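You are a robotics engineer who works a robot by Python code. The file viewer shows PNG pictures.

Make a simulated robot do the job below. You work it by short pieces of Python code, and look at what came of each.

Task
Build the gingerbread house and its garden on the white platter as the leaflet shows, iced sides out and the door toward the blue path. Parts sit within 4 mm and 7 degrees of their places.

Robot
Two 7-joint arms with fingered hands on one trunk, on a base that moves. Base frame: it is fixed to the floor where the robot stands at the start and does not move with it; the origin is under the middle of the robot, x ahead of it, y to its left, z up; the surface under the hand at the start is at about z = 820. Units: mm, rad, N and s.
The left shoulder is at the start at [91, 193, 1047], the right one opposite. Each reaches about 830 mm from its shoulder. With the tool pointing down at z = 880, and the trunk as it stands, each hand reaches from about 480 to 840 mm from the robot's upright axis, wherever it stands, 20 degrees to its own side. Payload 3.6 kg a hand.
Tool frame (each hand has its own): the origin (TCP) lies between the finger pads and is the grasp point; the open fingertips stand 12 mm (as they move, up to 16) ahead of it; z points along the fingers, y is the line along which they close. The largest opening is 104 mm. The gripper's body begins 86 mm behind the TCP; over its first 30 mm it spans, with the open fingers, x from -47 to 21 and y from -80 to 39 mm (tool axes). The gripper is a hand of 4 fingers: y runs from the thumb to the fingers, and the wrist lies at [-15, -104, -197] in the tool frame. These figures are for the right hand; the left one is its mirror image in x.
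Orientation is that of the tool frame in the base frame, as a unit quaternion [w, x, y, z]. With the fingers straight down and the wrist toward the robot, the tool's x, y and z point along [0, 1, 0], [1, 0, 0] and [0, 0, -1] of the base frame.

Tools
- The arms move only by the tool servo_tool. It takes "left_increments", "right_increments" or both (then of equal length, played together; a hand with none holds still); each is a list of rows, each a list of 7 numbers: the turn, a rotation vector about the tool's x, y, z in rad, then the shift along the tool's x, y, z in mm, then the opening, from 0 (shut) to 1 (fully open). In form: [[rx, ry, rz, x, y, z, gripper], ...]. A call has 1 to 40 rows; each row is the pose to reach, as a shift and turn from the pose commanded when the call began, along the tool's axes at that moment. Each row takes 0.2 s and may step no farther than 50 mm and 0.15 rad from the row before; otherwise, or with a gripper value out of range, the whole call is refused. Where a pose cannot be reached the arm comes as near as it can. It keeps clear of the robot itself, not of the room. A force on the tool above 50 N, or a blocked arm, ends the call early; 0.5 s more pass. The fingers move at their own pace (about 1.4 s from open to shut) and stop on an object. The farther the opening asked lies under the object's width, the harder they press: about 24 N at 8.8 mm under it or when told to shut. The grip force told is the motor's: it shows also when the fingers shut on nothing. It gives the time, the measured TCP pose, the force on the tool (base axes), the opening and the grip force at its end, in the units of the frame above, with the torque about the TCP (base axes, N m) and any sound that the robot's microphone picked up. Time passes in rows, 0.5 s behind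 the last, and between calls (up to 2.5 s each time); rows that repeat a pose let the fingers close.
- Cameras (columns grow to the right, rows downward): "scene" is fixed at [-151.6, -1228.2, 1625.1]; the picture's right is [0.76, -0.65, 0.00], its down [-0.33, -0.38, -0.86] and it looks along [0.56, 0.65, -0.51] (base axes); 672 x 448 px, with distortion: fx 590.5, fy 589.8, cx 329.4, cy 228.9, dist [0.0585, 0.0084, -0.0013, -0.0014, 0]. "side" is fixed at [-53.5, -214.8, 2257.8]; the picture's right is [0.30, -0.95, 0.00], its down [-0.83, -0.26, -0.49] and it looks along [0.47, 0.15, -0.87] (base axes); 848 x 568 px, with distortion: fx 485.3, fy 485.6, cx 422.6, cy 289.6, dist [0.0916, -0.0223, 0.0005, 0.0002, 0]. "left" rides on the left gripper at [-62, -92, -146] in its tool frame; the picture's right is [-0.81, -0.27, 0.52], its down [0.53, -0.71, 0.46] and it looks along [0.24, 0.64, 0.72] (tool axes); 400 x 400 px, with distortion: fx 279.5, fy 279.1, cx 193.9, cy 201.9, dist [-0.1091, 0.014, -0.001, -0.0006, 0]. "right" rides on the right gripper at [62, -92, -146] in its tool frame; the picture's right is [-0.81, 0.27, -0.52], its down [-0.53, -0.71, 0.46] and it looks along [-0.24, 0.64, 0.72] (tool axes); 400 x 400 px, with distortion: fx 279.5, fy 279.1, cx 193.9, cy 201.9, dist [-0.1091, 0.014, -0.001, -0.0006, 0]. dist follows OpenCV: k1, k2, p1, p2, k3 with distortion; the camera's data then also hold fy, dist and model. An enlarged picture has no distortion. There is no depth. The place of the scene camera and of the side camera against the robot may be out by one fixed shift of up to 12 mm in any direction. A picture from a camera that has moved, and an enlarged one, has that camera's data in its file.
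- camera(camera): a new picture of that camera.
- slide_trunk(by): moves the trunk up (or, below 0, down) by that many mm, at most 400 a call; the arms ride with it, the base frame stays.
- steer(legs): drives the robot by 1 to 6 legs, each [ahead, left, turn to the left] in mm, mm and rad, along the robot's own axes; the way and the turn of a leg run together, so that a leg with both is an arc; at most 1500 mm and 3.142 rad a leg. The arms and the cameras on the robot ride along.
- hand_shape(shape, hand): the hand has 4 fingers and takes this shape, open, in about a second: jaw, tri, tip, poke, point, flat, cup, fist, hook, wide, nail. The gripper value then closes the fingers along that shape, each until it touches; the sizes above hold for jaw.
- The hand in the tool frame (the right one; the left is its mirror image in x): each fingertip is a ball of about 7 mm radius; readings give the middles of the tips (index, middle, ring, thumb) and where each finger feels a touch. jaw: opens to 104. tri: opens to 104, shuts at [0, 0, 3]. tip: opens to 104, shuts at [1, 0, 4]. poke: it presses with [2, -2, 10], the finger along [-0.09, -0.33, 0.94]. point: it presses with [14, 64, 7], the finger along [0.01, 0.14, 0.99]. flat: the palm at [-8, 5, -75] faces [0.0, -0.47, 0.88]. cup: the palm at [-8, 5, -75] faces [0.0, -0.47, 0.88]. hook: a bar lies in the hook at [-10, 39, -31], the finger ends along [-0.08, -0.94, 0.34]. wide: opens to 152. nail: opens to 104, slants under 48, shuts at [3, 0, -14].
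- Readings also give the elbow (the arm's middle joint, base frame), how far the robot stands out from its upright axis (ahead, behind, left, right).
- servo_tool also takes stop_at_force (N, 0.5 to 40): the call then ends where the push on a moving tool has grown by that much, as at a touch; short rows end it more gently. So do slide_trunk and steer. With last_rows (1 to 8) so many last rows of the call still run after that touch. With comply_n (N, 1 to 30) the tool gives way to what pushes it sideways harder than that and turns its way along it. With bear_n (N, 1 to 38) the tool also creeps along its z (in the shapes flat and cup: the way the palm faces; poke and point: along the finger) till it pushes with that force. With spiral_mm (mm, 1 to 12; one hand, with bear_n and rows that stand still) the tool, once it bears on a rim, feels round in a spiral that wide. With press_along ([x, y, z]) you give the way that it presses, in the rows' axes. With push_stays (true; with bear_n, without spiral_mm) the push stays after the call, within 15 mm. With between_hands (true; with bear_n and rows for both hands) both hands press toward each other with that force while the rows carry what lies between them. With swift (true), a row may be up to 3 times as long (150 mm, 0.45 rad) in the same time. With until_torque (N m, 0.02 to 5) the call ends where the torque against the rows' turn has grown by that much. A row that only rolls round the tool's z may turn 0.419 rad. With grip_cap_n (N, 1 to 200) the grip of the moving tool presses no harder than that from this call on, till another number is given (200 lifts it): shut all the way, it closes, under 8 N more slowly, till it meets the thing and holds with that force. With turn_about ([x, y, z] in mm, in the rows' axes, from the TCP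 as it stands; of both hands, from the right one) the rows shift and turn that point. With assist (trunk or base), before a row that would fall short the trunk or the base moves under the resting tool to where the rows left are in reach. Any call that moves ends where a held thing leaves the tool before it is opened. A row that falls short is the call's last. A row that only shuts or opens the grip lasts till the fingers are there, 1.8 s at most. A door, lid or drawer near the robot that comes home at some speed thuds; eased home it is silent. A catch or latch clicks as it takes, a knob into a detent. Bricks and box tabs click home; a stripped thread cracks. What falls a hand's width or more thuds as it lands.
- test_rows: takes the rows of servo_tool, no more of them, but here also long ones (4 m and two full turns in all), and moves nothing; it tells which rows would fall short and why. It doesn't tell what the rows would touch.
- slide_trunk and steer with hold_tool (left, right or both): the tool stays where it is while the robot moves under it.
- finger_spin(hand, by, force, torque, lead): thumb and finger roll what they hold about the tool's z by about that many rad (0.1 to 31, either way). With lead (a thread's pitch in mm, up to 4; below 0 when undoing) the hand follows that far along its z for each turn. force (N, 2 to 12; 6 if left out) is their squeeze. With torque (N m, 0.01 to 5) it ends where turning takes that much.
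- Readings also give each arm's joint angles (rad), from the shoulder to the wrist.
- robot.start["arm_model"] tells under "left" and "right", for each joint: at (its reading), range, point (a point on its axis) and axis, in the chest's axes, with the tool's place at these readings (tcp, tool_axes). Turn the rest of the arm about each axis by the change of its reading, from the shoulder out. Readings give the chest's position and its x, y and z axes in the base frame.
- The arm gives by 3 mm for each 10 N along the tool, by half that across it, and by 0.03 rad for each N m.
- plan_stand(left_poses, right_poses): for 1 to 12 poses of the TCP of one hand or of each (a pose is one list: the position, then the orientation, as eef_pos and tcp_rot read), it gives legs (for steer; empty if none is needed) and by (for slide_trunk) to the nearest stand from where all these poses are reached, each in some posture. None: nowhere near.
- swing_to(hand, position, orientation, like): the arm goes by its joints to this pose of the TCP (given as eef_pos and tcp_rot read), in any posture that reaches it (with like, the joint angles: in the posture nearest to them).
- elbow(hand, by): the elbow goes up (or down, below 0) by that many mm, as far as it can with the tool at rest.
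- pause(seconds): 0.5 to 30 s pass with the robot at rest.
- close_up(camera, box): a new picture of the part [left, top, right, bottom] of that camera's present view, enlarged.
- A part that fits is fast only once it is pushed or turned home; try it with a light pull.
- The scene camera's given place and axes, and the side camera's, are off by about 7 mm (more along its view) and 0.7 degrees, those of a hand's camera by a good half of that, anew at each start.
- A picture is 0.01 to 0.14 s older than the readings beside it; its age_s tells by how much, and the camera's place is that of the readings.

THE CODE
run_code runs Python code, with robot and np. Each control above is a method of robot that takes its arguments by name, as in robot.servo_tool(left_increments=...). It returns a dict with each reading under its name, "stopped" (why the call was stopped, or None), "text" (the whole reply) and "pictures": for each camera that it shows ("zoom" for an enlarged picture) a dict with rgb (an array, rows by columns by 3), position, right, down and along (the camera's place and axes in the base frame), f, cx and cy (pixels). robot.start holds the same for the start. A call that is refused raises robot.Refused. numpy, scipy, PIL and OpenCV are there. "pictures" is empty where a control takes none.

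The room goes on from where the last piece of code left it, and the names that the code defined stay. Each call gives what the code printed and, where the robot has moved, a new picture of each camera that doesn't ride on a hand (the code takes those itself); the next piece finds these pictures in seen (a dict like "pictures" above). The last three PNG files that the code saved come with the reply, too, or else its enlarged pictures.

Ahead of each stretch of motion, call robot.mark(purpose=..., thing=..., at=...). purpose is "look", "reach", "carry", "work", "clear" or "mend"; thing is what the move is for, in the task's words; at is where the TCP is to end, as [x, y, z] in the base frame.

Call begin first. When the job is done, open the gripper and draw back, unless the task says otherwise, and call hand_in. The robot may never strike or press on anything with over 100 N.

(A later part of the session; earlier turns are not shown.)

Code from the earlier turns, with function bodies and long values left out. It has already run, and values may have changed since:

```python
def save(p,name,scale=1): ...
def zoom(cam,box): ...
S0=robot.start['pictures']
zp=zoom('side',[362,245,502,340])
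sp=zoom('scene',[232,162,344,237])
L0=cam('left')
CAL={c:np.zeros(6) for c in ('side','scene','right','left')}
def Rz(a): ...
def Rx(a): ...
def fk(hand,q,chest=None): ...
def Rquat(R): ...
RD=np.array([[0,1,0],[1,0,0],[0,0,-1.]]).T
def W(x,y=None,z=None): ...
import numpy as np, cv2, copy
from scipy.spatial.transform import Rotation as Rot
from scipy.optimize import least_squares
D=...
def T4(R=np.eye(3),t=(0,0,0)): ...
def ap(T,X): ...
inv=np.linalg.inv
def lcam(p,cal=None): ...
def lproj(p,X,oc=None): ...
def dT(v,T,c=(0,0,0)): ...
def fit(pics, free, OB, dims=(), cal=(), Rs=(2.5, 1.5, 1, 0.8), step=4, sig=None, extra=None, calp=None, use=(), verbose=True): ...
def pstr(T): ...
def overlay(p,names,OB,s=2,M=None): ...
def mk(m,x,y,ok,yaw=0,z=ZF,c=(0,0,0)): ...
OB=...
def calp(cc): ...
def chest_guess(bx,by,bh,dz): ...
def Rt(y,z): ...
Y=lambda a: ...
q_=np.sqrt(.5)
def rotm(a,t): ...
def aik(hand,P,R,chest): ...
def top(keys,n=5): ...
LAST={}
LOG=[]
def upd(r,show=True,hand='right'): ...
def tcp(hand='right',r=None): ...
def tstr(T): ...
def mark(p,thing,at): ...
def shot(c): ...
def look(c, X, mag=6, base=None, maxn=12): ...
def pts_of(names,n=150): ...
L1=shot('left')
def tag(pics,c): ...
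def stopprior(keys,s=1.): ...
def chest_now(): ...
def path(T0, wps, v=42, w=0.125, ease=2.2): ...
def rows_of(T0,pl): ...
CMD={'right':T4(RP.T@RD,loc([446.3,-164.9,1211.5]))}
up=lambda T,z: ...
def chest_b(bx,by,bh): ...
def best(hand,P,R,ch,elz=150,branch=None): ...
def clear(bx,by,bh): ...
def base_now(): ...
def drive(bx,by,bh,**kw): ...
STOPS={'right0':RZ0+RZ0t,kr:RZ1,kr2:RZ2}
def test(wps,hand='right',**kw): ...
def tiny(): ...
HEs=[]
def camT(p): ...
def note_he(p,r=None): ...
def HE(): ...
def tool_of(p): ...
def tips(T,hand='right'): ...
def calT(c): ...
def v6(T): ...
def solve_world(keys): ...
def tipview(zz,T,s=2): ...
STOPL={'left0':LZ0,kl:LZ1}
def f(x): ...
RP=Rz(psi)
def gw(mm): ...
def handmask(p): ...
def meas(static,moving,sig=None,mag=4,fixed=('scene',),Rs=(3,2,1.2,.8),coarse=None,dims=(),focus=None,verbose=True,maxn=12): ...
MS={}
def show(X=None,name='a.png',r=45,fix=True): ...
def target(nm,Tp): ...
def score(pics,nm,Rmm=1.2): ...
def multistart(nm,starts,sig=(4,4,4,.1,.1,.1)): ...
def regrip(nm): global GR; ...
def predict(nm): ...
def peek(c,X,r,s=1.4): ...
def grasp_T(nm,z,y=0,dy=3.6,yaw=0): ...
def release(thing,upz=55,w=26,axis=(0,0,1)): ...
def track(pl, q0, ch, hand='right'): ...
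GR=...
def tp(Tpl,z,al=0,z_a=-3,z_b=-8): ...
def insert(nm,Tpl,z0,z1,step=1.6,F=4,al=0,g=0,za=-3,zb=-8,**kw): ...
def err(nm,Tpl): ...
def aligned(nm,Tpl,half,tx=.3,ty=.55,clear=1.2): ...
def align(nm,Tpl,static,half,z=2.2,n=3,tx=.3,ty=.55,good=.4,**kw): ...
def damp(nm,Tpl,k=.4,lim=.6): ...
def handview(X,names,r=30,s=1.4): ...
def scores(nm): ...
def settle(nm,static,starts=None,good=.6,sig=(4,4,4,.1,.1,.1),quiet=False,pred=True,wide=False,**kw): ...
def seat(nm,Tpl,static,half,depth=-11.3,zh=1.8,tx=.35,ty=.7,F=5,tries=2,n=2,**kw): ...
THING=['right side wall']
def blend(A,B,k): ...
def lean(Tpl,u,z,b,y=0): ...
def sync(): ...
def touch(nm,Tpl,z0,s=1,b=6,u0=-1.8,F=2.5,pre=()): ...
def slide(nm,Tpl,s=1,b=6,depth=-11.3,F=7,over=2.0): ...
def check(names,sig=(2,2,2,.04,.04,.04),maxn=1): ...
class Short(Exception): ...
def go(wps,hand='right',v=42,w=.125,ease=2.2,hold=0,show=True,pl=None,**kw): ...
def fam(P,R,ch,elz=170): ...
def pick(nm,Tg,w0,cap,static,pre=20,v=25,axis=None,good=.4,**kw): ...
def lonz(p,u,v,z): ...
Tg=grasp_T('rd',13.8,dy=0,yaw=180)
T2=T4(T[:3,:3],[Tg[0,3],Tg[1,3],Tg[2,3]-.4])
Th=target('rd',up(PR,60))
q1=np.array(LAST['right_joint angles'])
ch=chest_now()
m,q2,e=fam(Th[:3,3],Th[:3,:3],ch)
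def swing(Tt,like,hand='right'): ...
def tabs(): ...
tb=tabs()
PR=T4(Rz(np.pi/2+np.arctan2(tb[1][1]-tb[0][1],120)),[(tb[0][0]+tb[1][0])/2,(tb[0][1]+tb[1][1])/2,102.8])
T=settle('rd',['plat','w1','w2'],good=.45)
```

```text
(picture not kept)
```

```python
def roofpose(side,ds=0,n=0,x=0):
    # side +1 left, -1 right; pose of the roof lying on the slope, n above it
    dn=np.array([0,side*q_,-q_]); nn=np.array([0,side*q_,q_]); c=np.array([0,side*D['g_hf'],D['g_ht']-11.3])+dn*D['g_ts']
    X=-nn; Zz=-dn; R=np.array([X,np.cross(Zz,X),Zz]).T
    return T4(R,c+dn*(D['r_hz']+ds)+nn*(3.5+n)+[x,0,0])
def endgrasp(end,h,th,depth=4.5,dy=0):
    # tool in the roof's frame; end +1: the left end in the holder
    t=np.radians(th); R=Rt([1,0,0],[0,-end*np.cos(t),-np.sin(t)]); return T4(R,[0,end*(D['r_w']-depth),h])@T4(np.eye(3),[0,dy,-3.5])
GT=T4(RD,[0,0,70]); GL=endgrasp(-1,46,0); GRr=endgrasp(1,63,7)
def hand_pose(x,y,z,tilt): return T4(Rx(np.radians(tilt))@Rz(-np.pi/2),[x,y,z])
def famh(hand,T,ch,elz=130,q2max=1.35):
    o=aik(hand,T[:3,3],T[:3,:3],ch)
    if o is None: return -1,None,None
    Q,mg,El=o; sg=1 if hand=='right' else -1
    mg=np.where((El[:,2]>elz)&(Q[:,5]*sg>0)&(Q[:,2]<0.6)&(Q[:,1]>0.1)&(Q[:,1]<q2max)&(Q[:,0]>0),mg,-1); i=mg.argmax(); return mg[i],Q[i],El[i]
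OP=dict(Rp=('right',OB['r2']['T']@GT),Lq=('left',roofpose(1,n=15)@GL),Lp=('left',OB['r1']['T']@GRr),Lr=('left',roofpose(-1,n=15)@GRr))
for i,(x,y,z) in enumerate([(30,-220,130),(30,-120,150),(60,-300,130)]):
    Hn=hand_pose(x,y,z,40); OP['HR%d'%i]=('right',Hn@GT); OP['HL%d'%i]=('left',Hn@GL)
print(pstr(roofpose(1)),pstr(hand_pose(0,0,0,45)))
TAB={}
for bx in(-520,-560,-600,-640,-680):
  for by in range(-550,-100,50):
    for bh in(-.4,-.2,0,.2,.4):
        if clear(bx,by,bh)<36: continue
        ch=chest_b(bx,by,bh); TAB[(bx,by,bh)]={k:famh(h,T_,ch)[0] for k,(h,T_) in OP.items()}
for i in range(3): top(['Rp','HR%d'%i,'HL%d'%i,'Lq','Lp','Lr'],3)
top(['Rp','HR0','HL0','Lq'],3); top(['Lp','Lr'],3); tiny()
```

```text
[0.0 74.7 43.5 | yaw -90.0 p 45.0 r 0.0] [0.0 0.0 0.0 | yaw -90.0 p 45.0 r 0.0]
['Rp', 'HR0', 'HL0', 'Lq', 'Lp', 'Lr']
   (-520, -450, 0.2) [0.59, 0.51, 0.18, 0.39, 0.59, 0.32]
   (-520, -400, 0.2) [0.59, 0.64, 0.16, 0.38, 0.56, 0.25]
   (-560, -300, 0) [0.64, 0.56, 0.19, 0.06, 0.38, 0.19]
['Rp', 'HR1', 'HL1', 'Lq', 'Lp', 'Lr']
   (-520, -550, -0.4) [-1.0, -1.0, -1.0, -1.0, 0.78, -1.0]
   (-520, -550, -0.2) [-1.0, -1.0, -1.0, -1.0, 0.73, -1.0]
   (-520, -550, 0) [0.61, -1.0, -1.0, 0.51, 0.61, -1.0]
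['Rp', 'HR2', 'HL2', 'Lq', 'Lp', 'Lr']
   (-520, -500, 0.2) [0.59, 0.55, 0.27, 0.43, 0.59, 0.42]
   (-560, -450, 0.2) [0.66, 0.52, 0.4, 0.39, 0.26, 0.43]
   (-520, -450, 0.2) [0.59, 0.64, 0.26, 0.39, 0.59, 0.32]
['Rp', 'HR0', 'HL0', 'Lq']
   (-600, -300, 0.4) [0.64, 0.6, 0.64, 0.52]
   (-560, -300, 0.4) [0.73, 0.61, 0.48, 0.55]
   (-600, -300, 0.2) [0.59, 0.62, 0.48, 0.66]
['Lp', 'Lr']
   (-520, -500, 0.2) [0.59, 0.42]
   (-560, -550, 0) [0.53, 0.39]
   (-520, -550, 0.2) [0.55, 0.38]
at 121 s; pictures: n.png
```

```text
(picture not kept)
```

```python
T=MS['T']; mark('clear','ridge',T[:3,3]+[0,0,55])
go([(T,gw(37))]); go([(up(T,55),gw(30))],v=25)
b=(-548,-450,.2); print(clear(*b),{k:round(float(famh(h,T_,chest_b(*b))[0]),2) for k,(h,T_) in OP.items()})
Tg=grasp_T('r2',69,y=-6,dy=1); mark('reach','left roof panel',Tg[:3,3])
drive(*b); CMD['right']=tool_of(shot('right')); print(LAST['right_joint angles'],LAST['left_joint angles'],tstr(tcp('left')))
F=check(['rd','gF','gB','w1','w2'])
wps=[(T4(Y(-25),Tg[:3,3]+[-25,0,80]),gw(25)),(up(Tg,36),gw(25))]
print(test(wps+[(Tg,0)])); print([ (a[0].round(1).tolist(),round(a[1],2)) for a in track(path(CMD['right'],wps),LAST['right_joint angles'],chest_now())[::4]])
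save(F[0],'a.png')
```

```text
t=122.8  [-2.0 -0.1 115.3 | yaw -89.8 p -2.0 r -0.7] F [-0.3 -1.1 -0.1] M [0.02, -0.01, 0.01] w 37.6 gf 0.1
t=124.0  [-1.2 0.9 170.3 | yaw -89.6 p -1.9 r -0.7] F [-0.7  0.3  0. ] M [0.04, -0.01, -0.03] w 28.9 gf 0.2
95.37564123409277 {'Rp': 0.63, 'Lq': 0.38, 'Lp': 0.38, 'Lr': 0.4, 'HR0': -1.0, 'HL0': 0.28, 'HR1': -1.0, 'HL1': 0.4, 'HR2': 0.61, 'HL2': 0.36}
t=128.2  [-37.0 -587.9 169.7 | yaw -103.3 p -1.8 r -0.7] F [-0.8  0.1 -0.2] M [0.03, -0.03, 0.0] w 28.9 gf 0.0
base [-549.38, -456.557, 0.19]
[2.438, 0.461, -2.258, 1.614, -1.292, 1.78, -0.223] [1.874, 0.742, -0.555, 1.672, 1.028, -2.004, 0.525] [-71.7 -96.8 404.1 | yaw 10.7 p 0.1 r 0.1]
rd [-0.2 1.1 102.4 | yaw 90.0 p 0.0 r 0.0] sd [0.86, 0.46, 1.51, 0.81, 0.2, 0.12] {'scene': '3/503 0.64', 'side': '268/420 0.07'}
gF [-60.8 0.2 -11.1 | yaw 0.3 p 0.0 r -0.2] sd [0.26, 0.17, 0.53, 0.3, 0.31, 0.22] {'scene': '75/252 0.14', 'side': '165/246 0.09'}
gB [59.8 -0.1 -11.4 | yaw -179.5 p -0.0 r 0.3] sd [0.76, 0.19, 0.47, 0.34, 0.38, 0.82] {'scene': '116/210 0.10', 'side': '118/226 0.16'}
w1 [0.2 55.4 -11.8 | yaw -89.4 p -0.3 r -0.1] sd [0.94, 1.54, 1.96, 2.0, 2.06, 2.04] {'scene': '8/95 0.07', 'side': '1/97 0.05'}
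w2 [-1.0 -56.7 -11.9 | yaw 90.0 p 0.8 r 0.1] sd [0.16, 0.31, 0.13, 0.52, 0.2, 0.18] {'scene': '149/150 0.07', 'side': '113/117 0.20'}
every row is in reach
[([2.4, 0.5, -2.3, 1.6, -1.3, 1.8, -0.3], np.float64(0.23)), ([2.4, 0.4, -2.2, 1.6, -1.6, 1.6, -0.7], np.float64(0.33)), ([2.3, 0.5, -2.2, 1.6, -1.9, 1.4, -1.1], np.float64(0.41)), ([2.2, 0.6, -2.1, 1.5, -2.0, 1.1, -1.6], np.float64(0.45))]
at 128 s; pictures: scene, side, a.png
```

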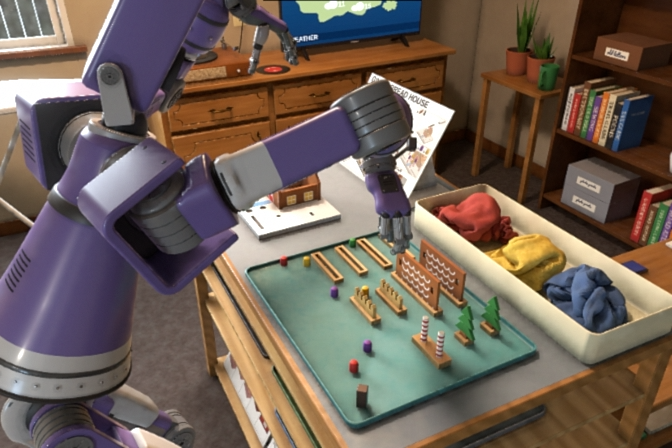

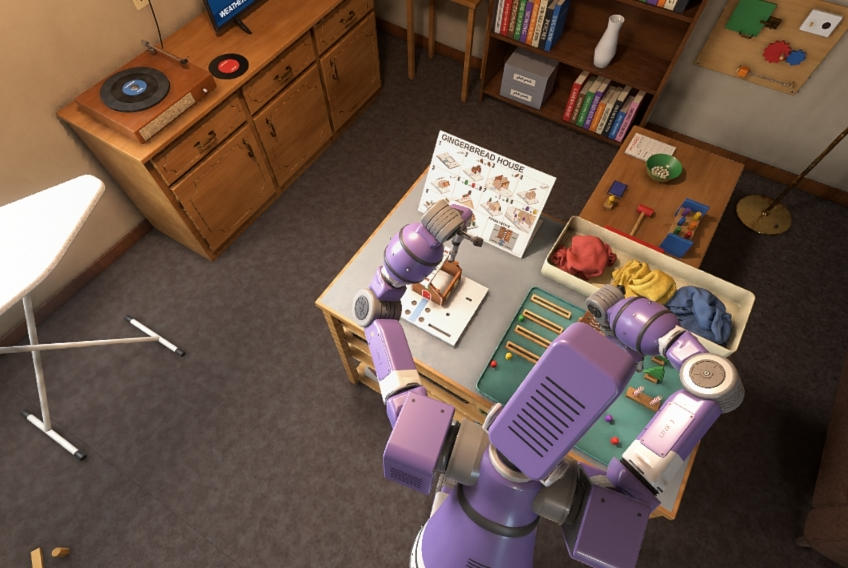

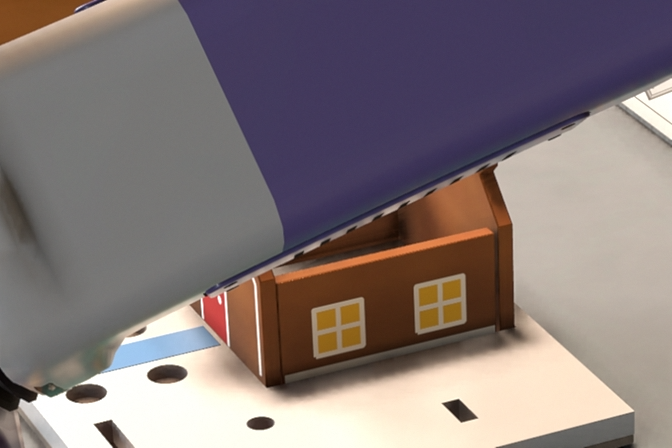

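```python
HAND=['right']; HEL=[]
def side_of(p): return p['cam'].rstrip('0123456789')
def note_he(p,r=None):
    h=side_of(p); (HEs if h=='right' else HEL).append(inv(tcp(h,r))@camT(p))
def HE(h='right'):
    L=HEs if h=='right' else HEL; return T4(Rot.from_matrix([a[:3,:3] for a in L]).mean().as_matrix(),np.mean([a[:3,3] for a in L],0))
note_he(L0,robot.start); note_he(L1,LOG[1]); note_he(shot('left'))
def tool_of(p):
    h=side_of(p); o,A=lcam(p); return T4(A,o)@inv(calT(CAL[h]))@inv(HE(h))
def handmask(p):
    h=side_of(p); T=tool_of(p); m=np.array([1 if h=='right' else -1,1,1]); t=np.array(LAST[h+'_fingertips'])*m; th=t[3]
    cs=[(th,th+[0,-8,-22],9.5),(th+[0,-8,-22],[-3,-38,-50],12),([-3,-38,-50],[-3,-42,-90],19),([-14,-35,-115],[-14,10,-105],30)]
    for k in(0,1): cs+=[(t[k],t[k]+[0,14,-16],8.5),(t[k]+[0,14,-16],[t[k][0]+2,42,-40],10),([t[k][0]+2,42,-40],[t[k][0]+2,30,-90],11)]
    return [(ap(T,np.array(a,float)*m),ap(T,np.array(b,float)*m),r) for a,b,r in cs]
def handpics(h,static,X,caps,mag=4,maxn=12,cen=None,rad=170,b=None):
    b=b or shot(h); Xs=pts_of(static,120); Xs=Xs[np.linalg.norm((Xs-cen)[:,:2],axis=1)<rad]; XX=np.concatenate([X,Xs]); o=lcam(b)[0]; k=np.ones(len(XX),bool)
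    for a,b2,r in caps:
        for c in np.linspace(a,b2,4):
            d=XX-o; Ld=np.linalg.norm(d,axis=1); s=(d@(c-o))/Ld; k&=~((np.linalg.norm(c-o)**2-s**2<r*r)&(s<Ld))
    H=look(h,XX[k],base=b,mag=mag,maxn=maxn); key=tag(H+[b],h)
    for p in H+[b]: p['caps']=caps
    if H: fit(H,{},OB,cal=[key],calp=stopprior([key],2),use=static,Rs=(3.5,2.5,1.5,.8),verbose=False,step=8)
    return b,H,key
def meas(static,moving,sig=None,mag=4,fixed=('scene',),Rs=None,focus=None,verbose=True,maxn=12,other=None,rad=170,**kw):
    h=HAND[0]; o_='left' if h=='right' else 'right'; b=shot(h); b2=shot(o_); note_he(b); note_he(b2); caps=handmask(b)+handmask(b2)
    X=pts_of(moving,80) if moving else np.zeros((0,3)); cen=np.array(focus) if focus is not None else X.mean(0) if moving else tool_of(b)[:3,3]
    b,H,key=handpics(h,static,X,caps,mag,maxn,cen,rad,b); F=[]
    for c in fixed:
        if moving: F+=look(c,X,base=S0[c],maxn=2)
    for p in F: p['caps']=caps
    if other: b2,H2,k2=handpics(o_,other,X,caps,mag,maxn,cen,400,b2); F+=H2
    T=tool_of(b); CMD[h]=T; MS.update(b=b,b2=b2,H=H,F=F,key=key,T=T,names=list(static)+list(moving))
    if verbose: print('tool',tstr(T),'camoff',(CAL[key]-CAL[h])[3:],np.degrees((CAL[key]-CAL[h])[:3]).round(2).tolist())
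    return T
def scores(nm):
    out={}
    for k,ps in (('h',MS['H']),('sc',[p for p in MS['F'] if p['cam']=='scene']),('si',[p for p in MS['F'] if p['cam']=='side']),('o',[p for p in MS['F'] if p['cam'] not in('side','scene')])):
        if ps: out[k]=round(float(score(ps,nm)),2)
    return out
def regrip(nm):
    global GR
    GR=inv(MS['T'])@OB[nm]['T']; CMD[HAND[0]]=MS['T']; return GR
def predict(nm): OB[nm]['T']=CMD[HAND[0]]@GR
def sync():
    h=HAND[0]; CMD[h]=MS['T']@inv(tool_of(dict(MS['b'],cam=h)))@tool_of(shot(h))
_go=go
def go(wps,hand=None,**kw): return _go(wps,hand or HAND[0],**kw)
_test=test
def test(wps,hand=None,**kw): return _test(wps,hand or HAND[0],**kw)
def handview(X,names,r=30,s=1.4,b=None):
    b=b or MS['b']; u=np.clip(lproj(b,X)[0],r,400-r); z=zoom(side_of(b),[int(u[0]-r),int(u[1]-r),int(u[0]+r),int(u[1]+r)]); z['cam']=b['cam']; z['caps']=b.get('caps',()); return overlay(z,names,OB,s)
def pick(nm,Tg,w0,cap,static,pre=20,v=25,axis=None,good=.4,**kw):
    a=np.array([0,0,1.]) if axis is None else np.array(axis); h=HAND[0]
    go([(T4(np.eye(3),a*pre)@Tg,gw(w0)),(Tg,gw(w0))],v=v,show=False)
    go([(Tg,0)],grip_cap_n=cap); print('  tips',LAST[h+'_fingertips'],LAST.get(h+'_touch'))
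    return settle(nm,static,good=good,pred=False,**kw)
Tg=grasp_T('r2',69,y=6,dy=1); THING[0]='left roof panel'
go([(T4(Y(-25),Tg[:3,3]+[-25,0,80]),gw(25)),(up(Tg,36),gw(25))])
T=meas(['r1','r2','hr1','hr2','hgF','hgB'],[]); CMD['right']=blend(up(Tg,36),T,.7)
T=pick('r2',Tg,24,18,['r1','hr1','hr2','hgF','hgB']); tiny()
```

```text
t=131.9  [123.5 -536.4 88.7 | yaw -0.2 p -0.2 r 0.0] F [ 0.  -0.5 -0.8] M [0.01, 0.0, -0.02] w 23.9 gf 0.1
tool [125.3 -535.6 89.9 | yaw -0.2 p -0.2 r 0.1] camoff [0.4 0.7 1. ] [-0.04, -0.03, -0.12]
t=134.4  [123.5 -535.5 54.8 | yaw -0.2 p 0.1 r -0.3] F [ 0.9 -0.1  0.8] M [0.07, -0.05, -0.03] w 0.0 gf 17.9
  tips [[7.6, 4.3, 4.5], [-8.3, 4.7, 3.1], [-25.5, -7.4, -58.3], [0.3, -12.0, 2.6]] [[7.9, -0.3, 5.3], [-9.2, -0.3, 3.3], None, [0.1, -7.2, 3.2]]
r2 [123.8 -542.4 -14.5 | yaw 0.7 p -1.7 r 0.1] {'h': 0.87, 'sc': 0.82, 'si': 0.2} tool [124.9 -534.6 54.9 | yaw -0.3 p -0.0 r -0.2] slip [0.5 -0.2 -0.0 | yaw 0.8 p -1.7 r 0.1]
at 134 s; pictures: scene, side, n.png
```

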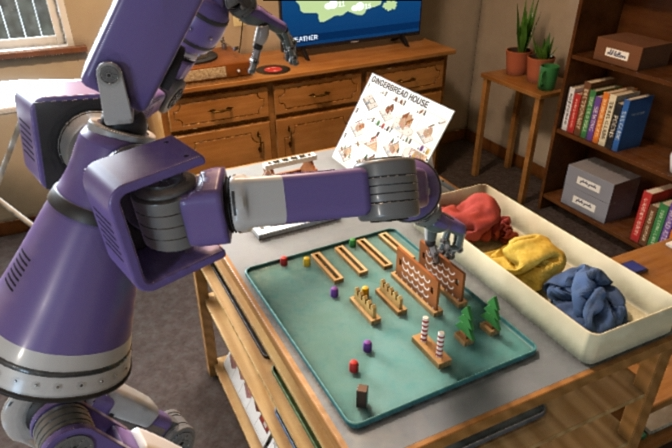

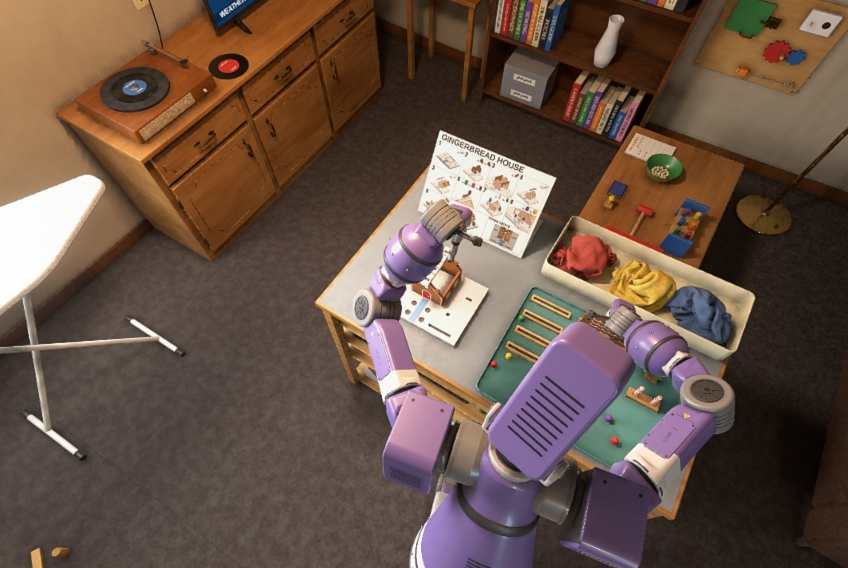

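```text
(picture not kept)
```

```python
CMD['left']=tool_of(shot('left')); print(tstr(CMD['left']))
Hn=hand_pose(60,-300,130,40); TR=Hn@inv(GR)
wR=[(up(T,25),0),(T4(Rz(-.05)@T[:3,:3],T[:3,3]+[0,12,100]),0),(T4(blend(T,TR,.5)[:3,:3],[95,-440,178]),0),(TR,0)]
back=lambda T_,d: T_@T4(np.eye(3),[0,0,-d])
TL=Hn@GL; wL=[(T4(blend(CMD['left'],TL,.55)[:3,:3],[-95,-200,270]),gw(26)),(back(TL,70),gw(26)),(back(TL,32),gw(26))]
print(test(wR,'right')); PLq=roofpose(1,n=20)@GL
print(test(wL+[(TL,0),(T4(TL[:3,:3],[-70,-200,200]),0),(T4(PLq[:3,:3],[-74,20,200]),0),(T4(PLq[:3,:3],[-74,75,130]),0),(PLq,0)],'left'))
ch=chest_now()
for h,w_ in(('right',wR),('left',wL+[(TL,0),(T4(TL[:3,:3],[-70,-200,200]),0),(T4(PLq[:3,:3],[-74,20,200]),0),(PLq,0)])):
    for a in track(path(CMD[h],w_),LAST[h+'_joint angles'],ch,h)[::4]: print(h,a[0].round(1).tolist(),round(a[1],2),a[2])
tiny()
```

```text
[-70.4 -95.3 402.5 | yaw 10.7 p 0.0 r -0.1]
every row is in reach
left hand would fall short: row 14, 15, 16, 17, 18, 33, 34, 35, 36 (row 14: joint 4 at its end (1 is at the shoulder); short by 21.0 mm and 0.122 rad; another posture of the arm reaches the last pose; with assist the robot looks for a place from which the rows are in reach)
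right [2.1, 0.6, -2.1, 1.4, -2.1, 0.8, -1.8] 0.42 [-158.8 -737.6  392.7]
right [2.3, 0.5, -2.0, 1.4, -1.8, 1.1, -1.7] 0.52 [-158.9 -717.6  439.1]
right [2.2, 0.4, -1.9, 1.2, -1.6, 1.3, -1.4] 0.65 [-148.4 -673.7  432.1]
right [2.2, 0.3, -1.8, 1.0, -1.4, 1.4, -1.0] 0.57 [-143.7 -633.6  420.4]
right [2.1, 0.2, -1.8, 0.9, -1.3, 1.4, -0.7] 0.5 [-143.4 -609.8  411.2]
left [1.9, 0.8, -0.7, 1.7, 1.1, -1.9, 0.6] 0.09 [-341.3   -1.6  378.1]
left [2.1, 1.1, -1.1, 2.1, 1.2, -1.5, 0.5] 0.45 [-401.6   31.4  404. ]
left [2.0, 1.1, -1.2, 2.4, 0.9, -1.4, 0.3] 0.16 [-413.9   37.8  380.8]
left [1.6, 1.1, -1.1, 2.5, 0.5, -1.3, -0.1] 0.0 [-413.7   33.4  324.2]
left [1.5, 1.0, -1.4, 2.5, 0.1, -1.1, -0.4] -0.0 [-395.6   17.6  290.6]
left [1.4, 0.9, -1.5, 2.4, -0.0, -0.9, -0.9] 0.1 [-394.8    2.9  253.7]
left [1.5, 1.0, -1.5, 2.3, 0.2, -0.6, -1.1] 0.26 [-406.    23.8  295.5]
left [2.1, 1.5, -2.1, 2.1, 1.4, -0.1, -2.2] 0.38 [-522.1   58.5  369.6]
left [0.4, 1.0, 0.2, 1.6, 1.8, -1.0, -3.1] -0.14 [-542.6   11.8  210.7]
at 134 s; pictures: scene, side, n.png
```

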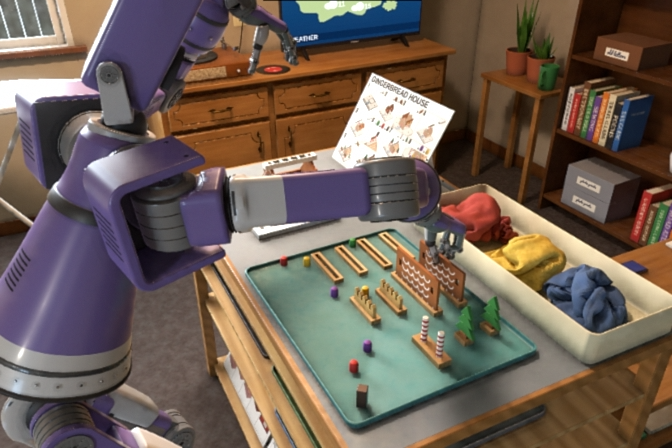

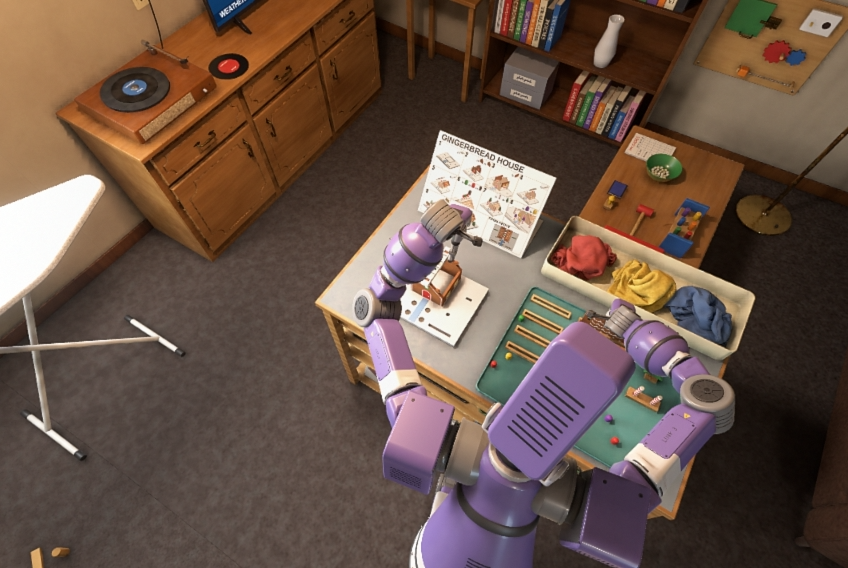

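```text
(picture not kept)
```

```python
def leftplan(Hn,C0):
    TL=Hn@GL; PLq=roofpose(1,n=18)@GL
    wL=[(T4(blend(C0,TL,.55)[:3,:3],(C0[:3,3]+back(TL,70)[:3,3])/2),gw(26)),(back(TL,65),gw(26)),(back(TL,32),gw(26))]
    w2=[(TL,0),(T4(TL[:3,:3],[-60,TL[1,3]*.6,205]),0),(T4(PLq[:3,:3],[-74,10,205]),0),(T4(PLq[:3,:3],[-74,72,150]),0),(PLq,0),(roofpose(1)@GL,0)]
    return wL,w2
b0=base_now(); B0=T4(Rz(b0[2]),[b0[0],b0[1],0])
for b in[tuple(b0),(-600,-400,.2),(-620,-350,.3),(-600,-300,.3),(-640,-300,.2),(-600,-250,.2)]:
  for hp in[(60,-300,130),(100,-260,130)]:
    ch=chest_b(*b); B=T4(Rz(b[2]),[b[0],b[1],0]); C0=B@inv(B0)@CMD['left']; Hn=hand_pose(*hp,40); wL,w2=leftplan(Hn,C0)
    o=track(path(C0,wL+w2),LAST['left_joint angles'],ch,'left')
    if any(a is None for a in o): print(np.round(b,1),hp,'out'); continue
    print(np.round(b,1),hp,'min margin %.2f'%min(a[1] for a in o),'max step %.2f'%max(np.abs(o[i+1][0]-o[i][0]).max() for i in range(len(o)-1)),'min|q6| %.2f'%min(abs(a[0][5]) for a in o),'end',o[-1][0].round(1).tolist(),int(o[-1][2][2]),'R %.2f'%famh('right',Hn@inv(GR),ch)[0])
tiny()
```

```text
[-549.2 -456.3    0.2] (60, -300, 130) min margin -0.12 max step 1.81 min|q6| 0.20 end [-0.8, 2.1, 0.2, 1.5, 1.1, 0.8, -1.7] 397 R 0.51
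[-549.2 -456.3    0.2] (100, -260, 130) min margin -0.13 max step 1.76 min|q6| 0.20 end [-0.8, 2.1, 0.2, 1.5, 1.1, 0.8, -1.7] 397 R -1.00
[-600.  -400.     0.2] (60, -300, 130) min margin 0.04 max step 0.43 min|q6| 0.06 end [1.7, 1.2, -1.8, 1.5, 0.2, 0.4, -1.2] 321 R 0.24
[-600.  -400.     0.2] (100, -260, 130) min margin 0.05 max step 0.39 min|q6| 0.07 end [1.5, 1.2, -1.7, 1.5, 0.0, 0.3, -1.0] 310 R -1.00
[-620.  -350.     0.3] (60, -300, 130) min margin 0.08 max step 0.29 min|q6| 0.07 end [1.6, 1.0, -1.7, 1.5, -0.0, 0.2, -0.9] 298 R 0.39
[-620.  -350.     0.3] (100, -260, 130) min margin 0.09 max step 0.36 min|q6| 0.07 end [1.6, 1.0, -1.7, 1.5, -0.0, 0.2, -0.9] 298 R -1.00
[-600.  -300.     0.3] (60, -300, 130) min margin 0.08 max step 1.38 min|q6| 0.04 end [1.7, 1.0, -1.9, 1.7, 1.3, 0.1, -2.3] 313 R 0.57
[-600.  -300.     0.3] (100, -260, 130) min margin 0.08 max step 1.30 min|q6| 0.05 end [1.7, 1.0, -1.9, 1.7, 1.3, 0.1, -2.3] 313 R 0.17
[-640.  -300.     0.2] (60, -300, 130) min margin 0.08 max step 0.42 min|q6| 0.04 end [1.7, 1.1, -1.9, 1.6, 1.1, 0.1, -1.9] 311 R -0.14
[-640.  -300.     0.2] (100, -260, 130) min margin 0.08 max step 0.75 min|q6| 0.04 end [1.4, 1.1, -1.4, 1.6, -1.1, 0.1, 0.0] 275 R -1.00
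[-600.  -250.     0.2] (60, -300, 130) min margin 0.08 max step 0.34 min|q6| 0.10 end [1.6, 1.1, -1.8, 1.9, -0.5, -0.2, -0.4] 302 R 0.52
[-600.  -250.     0.2] (100, -260, 130) min margin 0.08 max step 0.34 min|q6| 0.10 end [1.6, 1.1, -1.8, 1.9, -0.5, -0.2, -0.4] 302 R -0.09
at 134 s; pictures: n.png
```

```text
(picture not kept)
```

```python
Hn=hand_pose(95,-345,115,40); TR=Hn@inv(GR); TL=Hn@GL
wR=[(up(T,25),0),(T4(Rz(-.05)@T[:3,:3],T[:3,3]+[0,12,100]),0),(T4(blend(T,TR,.5)[:3,:3],[108,-465,175]),0),(TR,0)]
wL=[(T4(blend(CMD['left'],TL,.6)[:3,:3],[-70,-250,245]),gw(26)),(back(TL,62),gw(26)),(back(TL,30),gw(26))]
a=test(wR,'right'); b=test(wL+[(TL,0)],'left'); print(a,b)
for h,w_ in(('right',wR),('left',wL+[(TL,0)])):
    o=track(path(CMD[h],w_),LAST[h+'_joint angles'],chest_now(),h); print(h,min(x[1] for x in o),o[-1][0],o[-1][2])
if a.startswith('every') and b.startswith('every'):
    mark('carry','left roof panel',TR[:3,3]); go(wR,'right')
    T=settle('r2',['hgF','hgB','hw2','hw1','r1','hr1','hr2','plat','gr'],good=.45,rad=330)
    mark('reach','left roof panel',TL[:3,3]); upd(robot.hand_shape(shape='tri',hand='left'),hand='left')
    TL=OB['r2']['T']@GL; wL=[(T4(blend(CMD['left'],TL,.6)[:3,:3],[-70,-250,245]),gw(26)),(back(TL,62),gw(26)),(back(TL,30),gw(26))]
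    go(wL,'left'); print(LAST['left_joint angles'],LAST['left_fingertips'])
    HAND[0]='left'; CL=CMD['left'].copy(); T=meas(['r2'],[],focus=TL[:3,3]); print(tstr(CL))
    def tipim(X,r=40,s=1.5):
        b=MS['b']; u=np.clip(lproj(b,X)[0],r,400-r); z=zoom(side_of(b),[int(u[0]-r),int(u[1]-r),int(u[0]+r),int(u[1]+r)]); z['cam']=b['cam']; z['caps']=b['caps']; im=overlay(z,MS['names'],OB,s)
        for X in tips(MS['T'],HAND[0]):
            u=(lproj(z,X)[0]+.5)*s-.5; cv2.circle(im,(int(round(u[0])),int(round(u[1]))),int(7*s*z['f']/((X-lcam(z)[0])@lcam(z)[1][:,2])),(0,255,0),1,cv2.LINE_AA)
        return im
    save(np.hstack([overlay(MS['b'],list(OB),OB,1.5),tipim(T[:3,3]+[12,0,0],60)]),'a.png')
```

```text
every row is in reach every row is in reach
right 0.34284021261168235 [ 2.1  0.2 -1.9  0.8 -1.2  1.4 -0.8] [-142.4 -615.2  405.6]
left 0.07174831909662904 [ 2.   0.5 -2.1  2.  -0.1 -0.7 -0.3] [-272.9  -69.9  370.7]
t=138.4  [101.6 -392.3 165.4 | yaw -91.4 p 41.7 r -1.5] F [-0.5 -0.1 -0.5] M [-0.0, 0.02, -0.03] w 0.0 gf 18.5
r2 [93.7 -343.6 114.6 | yaw -76.5 p 40.2 r 8.9] {'h': 0.84, 'sc': 0.45, 'si': 0.71} tool [102.0 -390.4 166.1 | yaw -91.4 p 41.6 r -1.8] slip [0.4 0.2 -0.3 | yaw 10.4 p 0.9 r 0.8]
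t=139.3  [-70.1 -95.2 403.1 | yaw 10.7 p 0.1 r -0.1] F [-0.5 -0.   0.2] M [-0.01, 0.03, 0.01] w 102.1 gf 0.0
t=144.3  [-12.9 -387.6 136.9 | yaw -76.1 p 40.4 r 98.9] F [ 0.5 -0.4  0.3] M [-0.01, -0.01, -0.02] w 27.1 gf 0.0
[1.693, 0.513, -1.878, 2.049, -0.253, -1.044, -0.527] [[-9.9, 20.1, 3.7], [9.0, 19.7, 4.6], [25.2, -7.6, -54.8], [0.5, -20.5, 3.0]]
tool [-13.9 -388.0 137.0 | yaw -74.9 p 40.2 r 99.8] camoff [-0.4 -1.5 -0.7] [-0.91, 0.38, 0.36]
[-11.4 -388.1 136.8 | yaw -76.5 p 40.2 r 98.9]
at 144 s; pictures: scene, side, a.png
```

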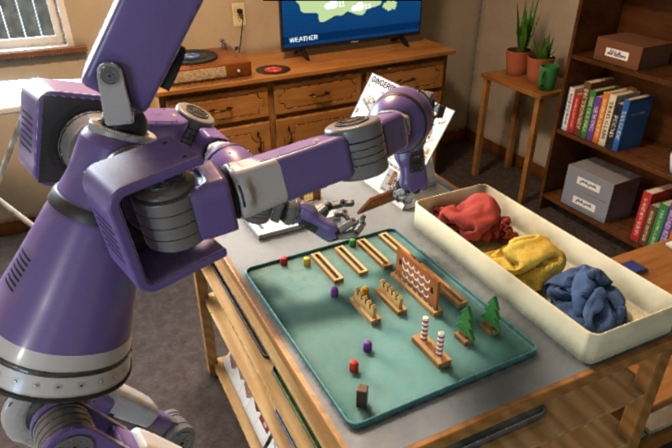

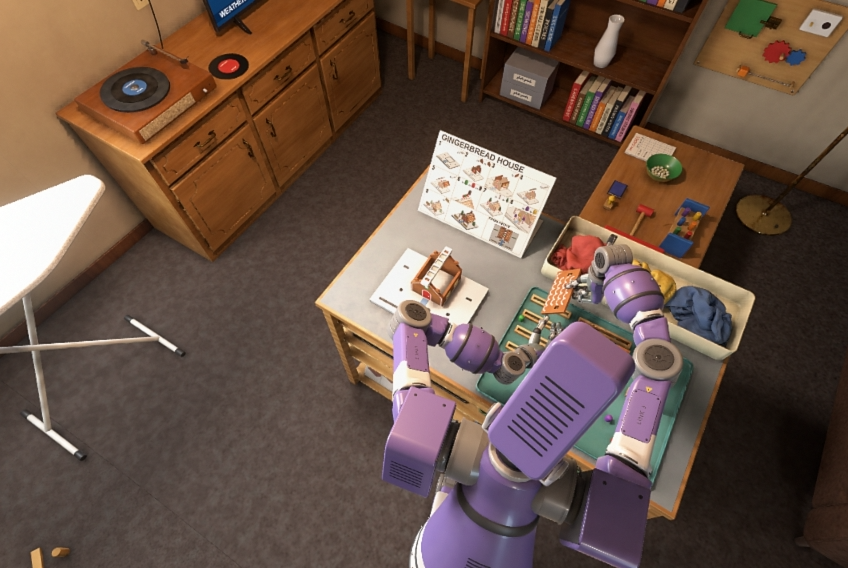

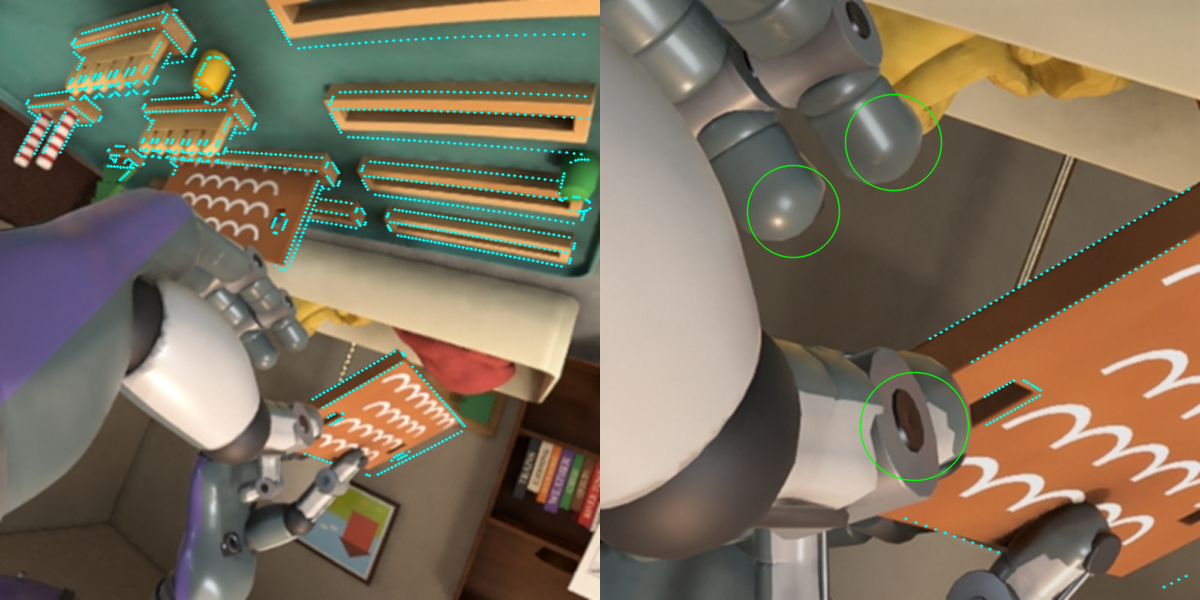

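```python
HOLD=['hgF','hgB','hw2','hw1','r1','hr1','hr2','gr','f1','f2','y2']
T=meas(HOLD,['r2'],fixed=('scene','side'),other=HOLD+['plat'],rad=330,maxn=14)
fit(MS['H']+MS['F'],{'r2':[3,3,3,.05,.05,.05]},OB,Rs=(2.5,1.5,1,.8)); print(scores('r2'))
print('tool in roof',pstr(inv(OB['r2']['T'])@T@inv(T4(GL[:3,:3]))),GL[:3,3])
save(np.hstack([overlay(MS['b'],HOLD+['r2'],OB,1.5),tipim(T[:3,3]+[12,0,0],60)]),'a.png')
```

```text
tool [-12.9 -385.9 136.5 | yaw -77.4 p 40.9 r 96.8] camoff [ 0.8  5.8 -2.1] [1.3, 0.47, -0.7]
r2 [94.9 -344.5 114.8 | yaw -76.8 p 40.2 r 8.7] sd [0.07, 0.08, 0.1, 0.1, 0.1, 0.07] {'left52': '203/404 0.20', 'scene': '66/230 0.39', 'side': '90/242 0.67', 'right53': '142/328 0.26'}
{'h': 0.36, 'sc': 0.11, 'si': 0.09, 'o': 0.24}
tool in roof [-2.0 -109.1 43.7 | yaw -0.5 p 0.7 r -1.4] [  0.  -76.8  46. ]
at 144 s; pictures: a.png
```

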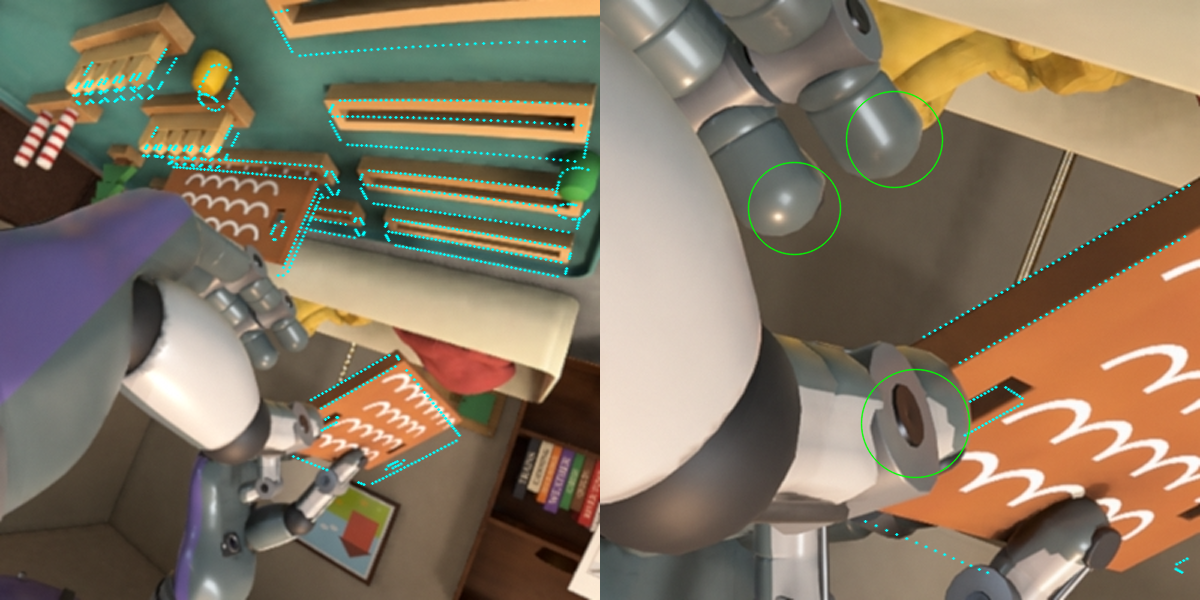

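```python
b=MS['b']; key=MS['key']; im0=overlay(dict(b,cam='left'),HOLD+['hf1','hf2','hc','c1','c2'],OB,1.5)
out=[]
for rv in([0,0,0],[.015,0,0],[-.015,0,0],[0,.015,0],[0,-.015,0],[-.025,0,0]):
    CAL[key]=CAL['left']+np.r_[rv,0,0,0]
    fit([b],{},OB,cal=[key],calp=stopprior([key],3),use=HOLD+['hf1','hf2','hc'],Rs=(7,5,4,3,3),verbose=False,step=3)
    fit(MS['H'],{},OB,cal=[key],calp=stopprior([key],3),use=HOLD,Rs=(2.5,1.5,.8),verbose=False,step=8)
    s=np.mean([score(MS['H'],n) for n in('hgF','hgB','hw2','r1')]); out.append((s,CAL[key].copy())); print(round(s,2),np.degrees(CAL[key][:3]).round(2).tolist(),CAL[key][3:])
CAL[key]=max(out,key=lambda a:a[0])[1]; print('nominal',np.degrees(CAL['left'][:3]).round(2).tolist(),CAL['left'][3:]); print([h[:3,3] for h in HEL[-4:]])
save(np.hstack([im0[:400],overlay(b,HOLD+['hf1','hf2','hc','c1','c2'],OB,1.5)[:400]]),'a.png')
```

```text
0.42 [1.5, 0.74, -0.89] [-1.3  5.6 -5.2]
0.34 [1.33, 0.16, -0.95] [-1.3  3.5 -3.1]
0.78 [0.07, -0.01, -0.15] [ 2.9  5.3 -1.7]
0.41 [1.46, 0.64, -0.89] [-0.7  5.3 -5.2]
0.36 [1.64, 0.53, -1.06] [-0.9  6.6 -5.9]
0.78 [0.07, -0.01, -0.15] [ 2.9  5.3 -1.7]
nominal [0.07, -0.03, -0.2] [-0.4 -1.1 -2.9]
[array([ -63.4,  -93.6, -145.7]), array([ -63.4,  -93.6, -145.7]), array([ -62.6,  -91.1, -147.4]), array([ -62.6,  -91.1, -147.4])]
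at 144 s; pictures: a.png
```

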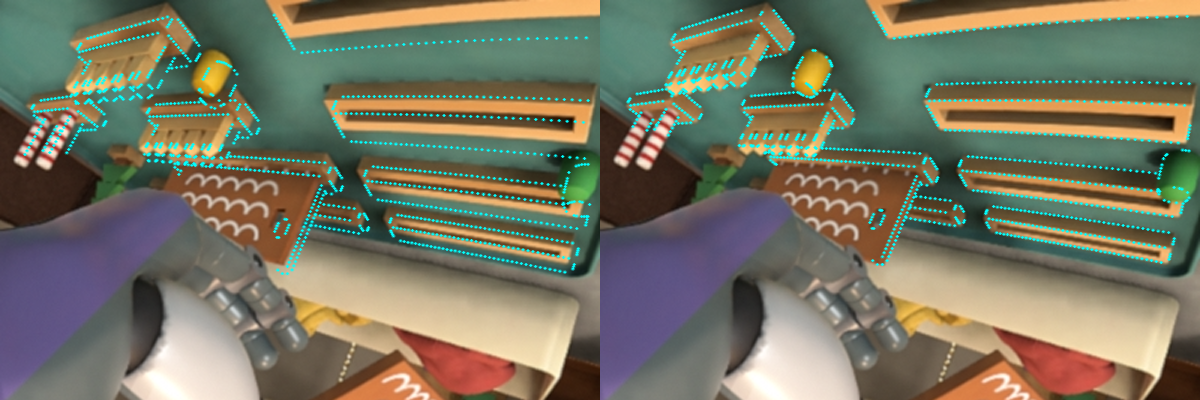

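```python
b2=MS['b2']; k2=b2['cam']; H2=[p for p in MS['F'] if p['cam']==k2]; out=[]
ST2=HOLD+['plat','hf1','hf2','hc','gF','w2']
for d in([0,0,0],[0,4,0],[0,-4,0],[4,0,0],[-4,0,0]):
    CAL[k2]=CAL['right']+np.r_[0,0,0,d]
    fit([b2],{},OB,cal=[k2],calp=stopprior([k2],2),use=ST2,Rs=(6,4,3),verbose=False,step=3)
    fit(H2,{},OB,cal=[k2],calp=stopprior([k2],2),use=ST2,Rs=(2.5,1.5,.8),verbose=False,step=8)
    s=np.mean([score(H2,n) for n in('hgF','hgB','hw2','r1','hr1','hr2')]); out.append((s,CAL[k2].copy())); print(round(s,2),np.degrees(CAL[k2][:3]).round(2).tolist(),CAL[k2][3:])
CAL[k2]=max(out,key=lambda a:a[0])[1]
for bb in(b,b2): print(side_of(bb),'vision - given',tool_of(bb)[:3,3]-tool_of(dict(bb,cam=side_of(bb)))[:3,3],'cam',lcam(bb)[0]-lcam(dict(bb,cam=side_of(bb)))[0])
STOPS[k2]=[b2]; STOPL[key]=[b]
def f(x):
    Wd=calT(x[:6]); r=[]
    for ST,H in((STOPS,calT(x[6:12])),(STOPL,calT(x[12:18]))):
        for k in ST:
            G=camT(ST[k][0]); V=G@calT(CAL[k]); e=v6(inv(Wd@V)@G@H); r+=list(e[:3]/.002)+list(e[3:]/.8)
    return np.r_[r,x[:2]/.0007,x[2]/.001,x[3:6]/[1,1,6],x[6:9]/.005,x[9:12]/[3,3,4],x[12:15]/.005,x[15:18]/[3,3,4]]
s=least_squares(f,np.zeros(18),method='lm'); x=s.x
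print(np.degrees(x[:3]).round(2).tolist(),x[3:6],np.degrees(x[6:9]).round(2).tolist(),x[9:12],np.degrees(x[12:15]).round(2).tolist(),x[15:18]); print(s.fun[:48].reshape(-1,6))
save(overlay(b2,ST2,OB,1.5),'a.png')
```

```text
0.78 [0.15, 0.64, -0.04] [-4.1  1.6 -2.8]
0.78 [0.15, 0.64, -0.04] [-4.1  1.6 -2.8]
0.78 [0.15, 0.64, -0.04] [-4.1  1.6 -2.8]
0.78 [0.15, 0.64, -0.04] [-4.1  1.6 -2.8]
0.78 [0.15, 0.64, -0.04] [-4.1  1.6 -2.8]
left vision - given [4.6 3.7 4.5] cam [4.6 3.6 4.5]
right vision - given [1.6 1.4 0. ] cam [ 2.1  1.8 -0.1]
[-0.01, -0.01, 0.0] [-0.9 -0.3 -2.8] [0.15, 0.5, -0.05] [-3.4  2.9 -0.9] [0.09, -0.02, -0.2] [ 2.   1.6 -1.6]
[[-0.4 -0.9  0.  -0.1 -0.3 -0.3]
 [-0.3  0.  -0.7 -0.3 -0.7  0.1]
 [ 0.7 -0.4  0.   1.1 -0.6 -0.3]
 [-0.1  1.7  0.9 -0.8 -0.4  1.6]
 [-0.1 -1.1 -0.1  0.4  1.7 -1.1]
 [-0.2  0.4  0.4  0.2  0.5 -0.5]
 [-0.2 -0.3  0.3  1.2  0.5  0.2]
 [ 0.2 -0.1 -0.4 -1.7 -1.1  0.4]]
at 144 s; pictures: a.png
```

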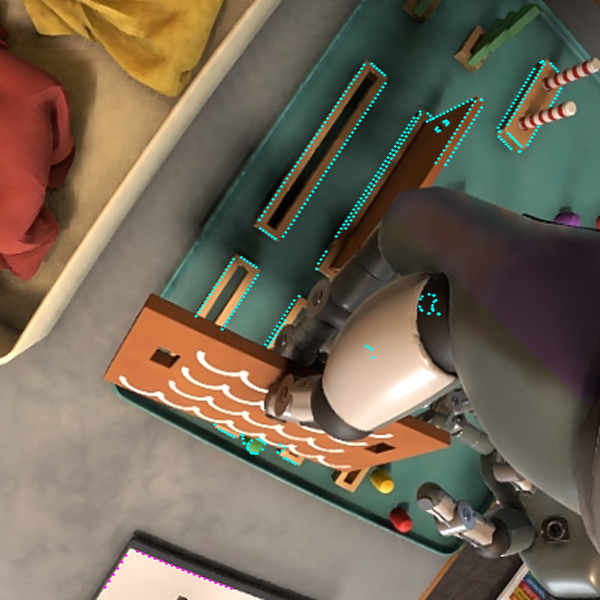

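```python
keep={k:camT(p)@calT(CAL[k]) for k,p in [(k,v[0]) for k,v in list(STOPS.items())+list(STOPL.items())]+[('side',zp),('scene',sp)]}
HC=W(x[3:6])
for k,p in [(k,v[0]) for k,v in list(STOPS.items())+list(STOPL.items())]+[('side',zp),('scene',sp)]: CAL[k]=v6(inv(camT(p))@keep[k])
CAL['right']=x[6:12].copy(); CAL['left']=x[12:18].copy()
MS['T']=tool_of(b); TRt=tool_of(b2); caps=handmask(b)+handmask(b2)
for p in MS['H']+MS['F']+[b,b2]: p['caps']=caps
OB['r2']['T']=TL@inv(GL)
fit([b,b2]+[p for p in MS['F'] if p['cam'] in('side','scene')],{'r2':[3,3,3,.05,.05,.05]},OB,Rs=(3,2,1.5),verbose=False)
fit(MS['H']+MS['F'],{'r2':[3,3,3,.05,.05,.05]},OB,Rs=(2,1.5,1,.8),dims=['r_t','r_h','r_hz','r_w']); print(scores('r2'),[round(D[k],2) for k in('r_t','r_h','r_hz','r_w')])
print('tool in roof',pstr(inv(OB['r2']['T'])@MS['T']@inv(T4(GL[:3,:3]))),GL[:3,3]); print(tstr(MS['T']),tstr(tcp('left')))
def circles(z,s,hand,T):
    im=overlay(z,['r2'],OB,s)
    for X in tips(T,hand)[[0,1,3]]:
        u=(lproj(z,X)[0]+.5)*s-.5; cv2.circle(im,(int(round(u[0])),int(round(u[1]))),int(7*s*z['f']/((X-lcam(z)[0])@lcam(z)[1][:,2])),(0,255,0),1,cv2.LINE_AA)
    return im
XT=tips(MS['T'],'left')[[0,1,3]]; zs_=look('scene',XT,base=S0['scene'])[0]; zi_=look('side',XT,base=S0['side'])[0]
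save(np.hstack([tipim(MS['T'][:3,3]+[12,0,0],60,1.25),circles(zs_,2,'left',MS['T'])[200:700,420:1000],circles(zi_,2,'left',MS['T'])[320:820,600:1100]]),'a.png')
```

```text
r2 [93.4 -344.6 113.9 | yaw -76.6 p 40.3 r 8.1] sd [0.07, 0.1, 0.1, 0.1, 0.07, 0.06] {'left52': '197/371 0.08', 'scene': '77/227 0.22', 'side': '132/232 0.51', 'right53': '107/312 0.08'}
{'h': 0.42, 'sc': 0.18, 'si': 0.18, 'o': 0.23} [6.48, 80.66, 52.46, 78.34]
tool in roof [-3.1 -107.0 45.8 | yaw 0.3 p 0.2 r 0.5] [  0.  -76.8  46. ]
[-12.0 -387.4 139.0 | yaw -76.1 p 40.4 r 98.8] [-12.0 -387.3 139.6 | yaw -76.1 p 40.4 r 98.9]
at 144 s; pictures: a.png
```

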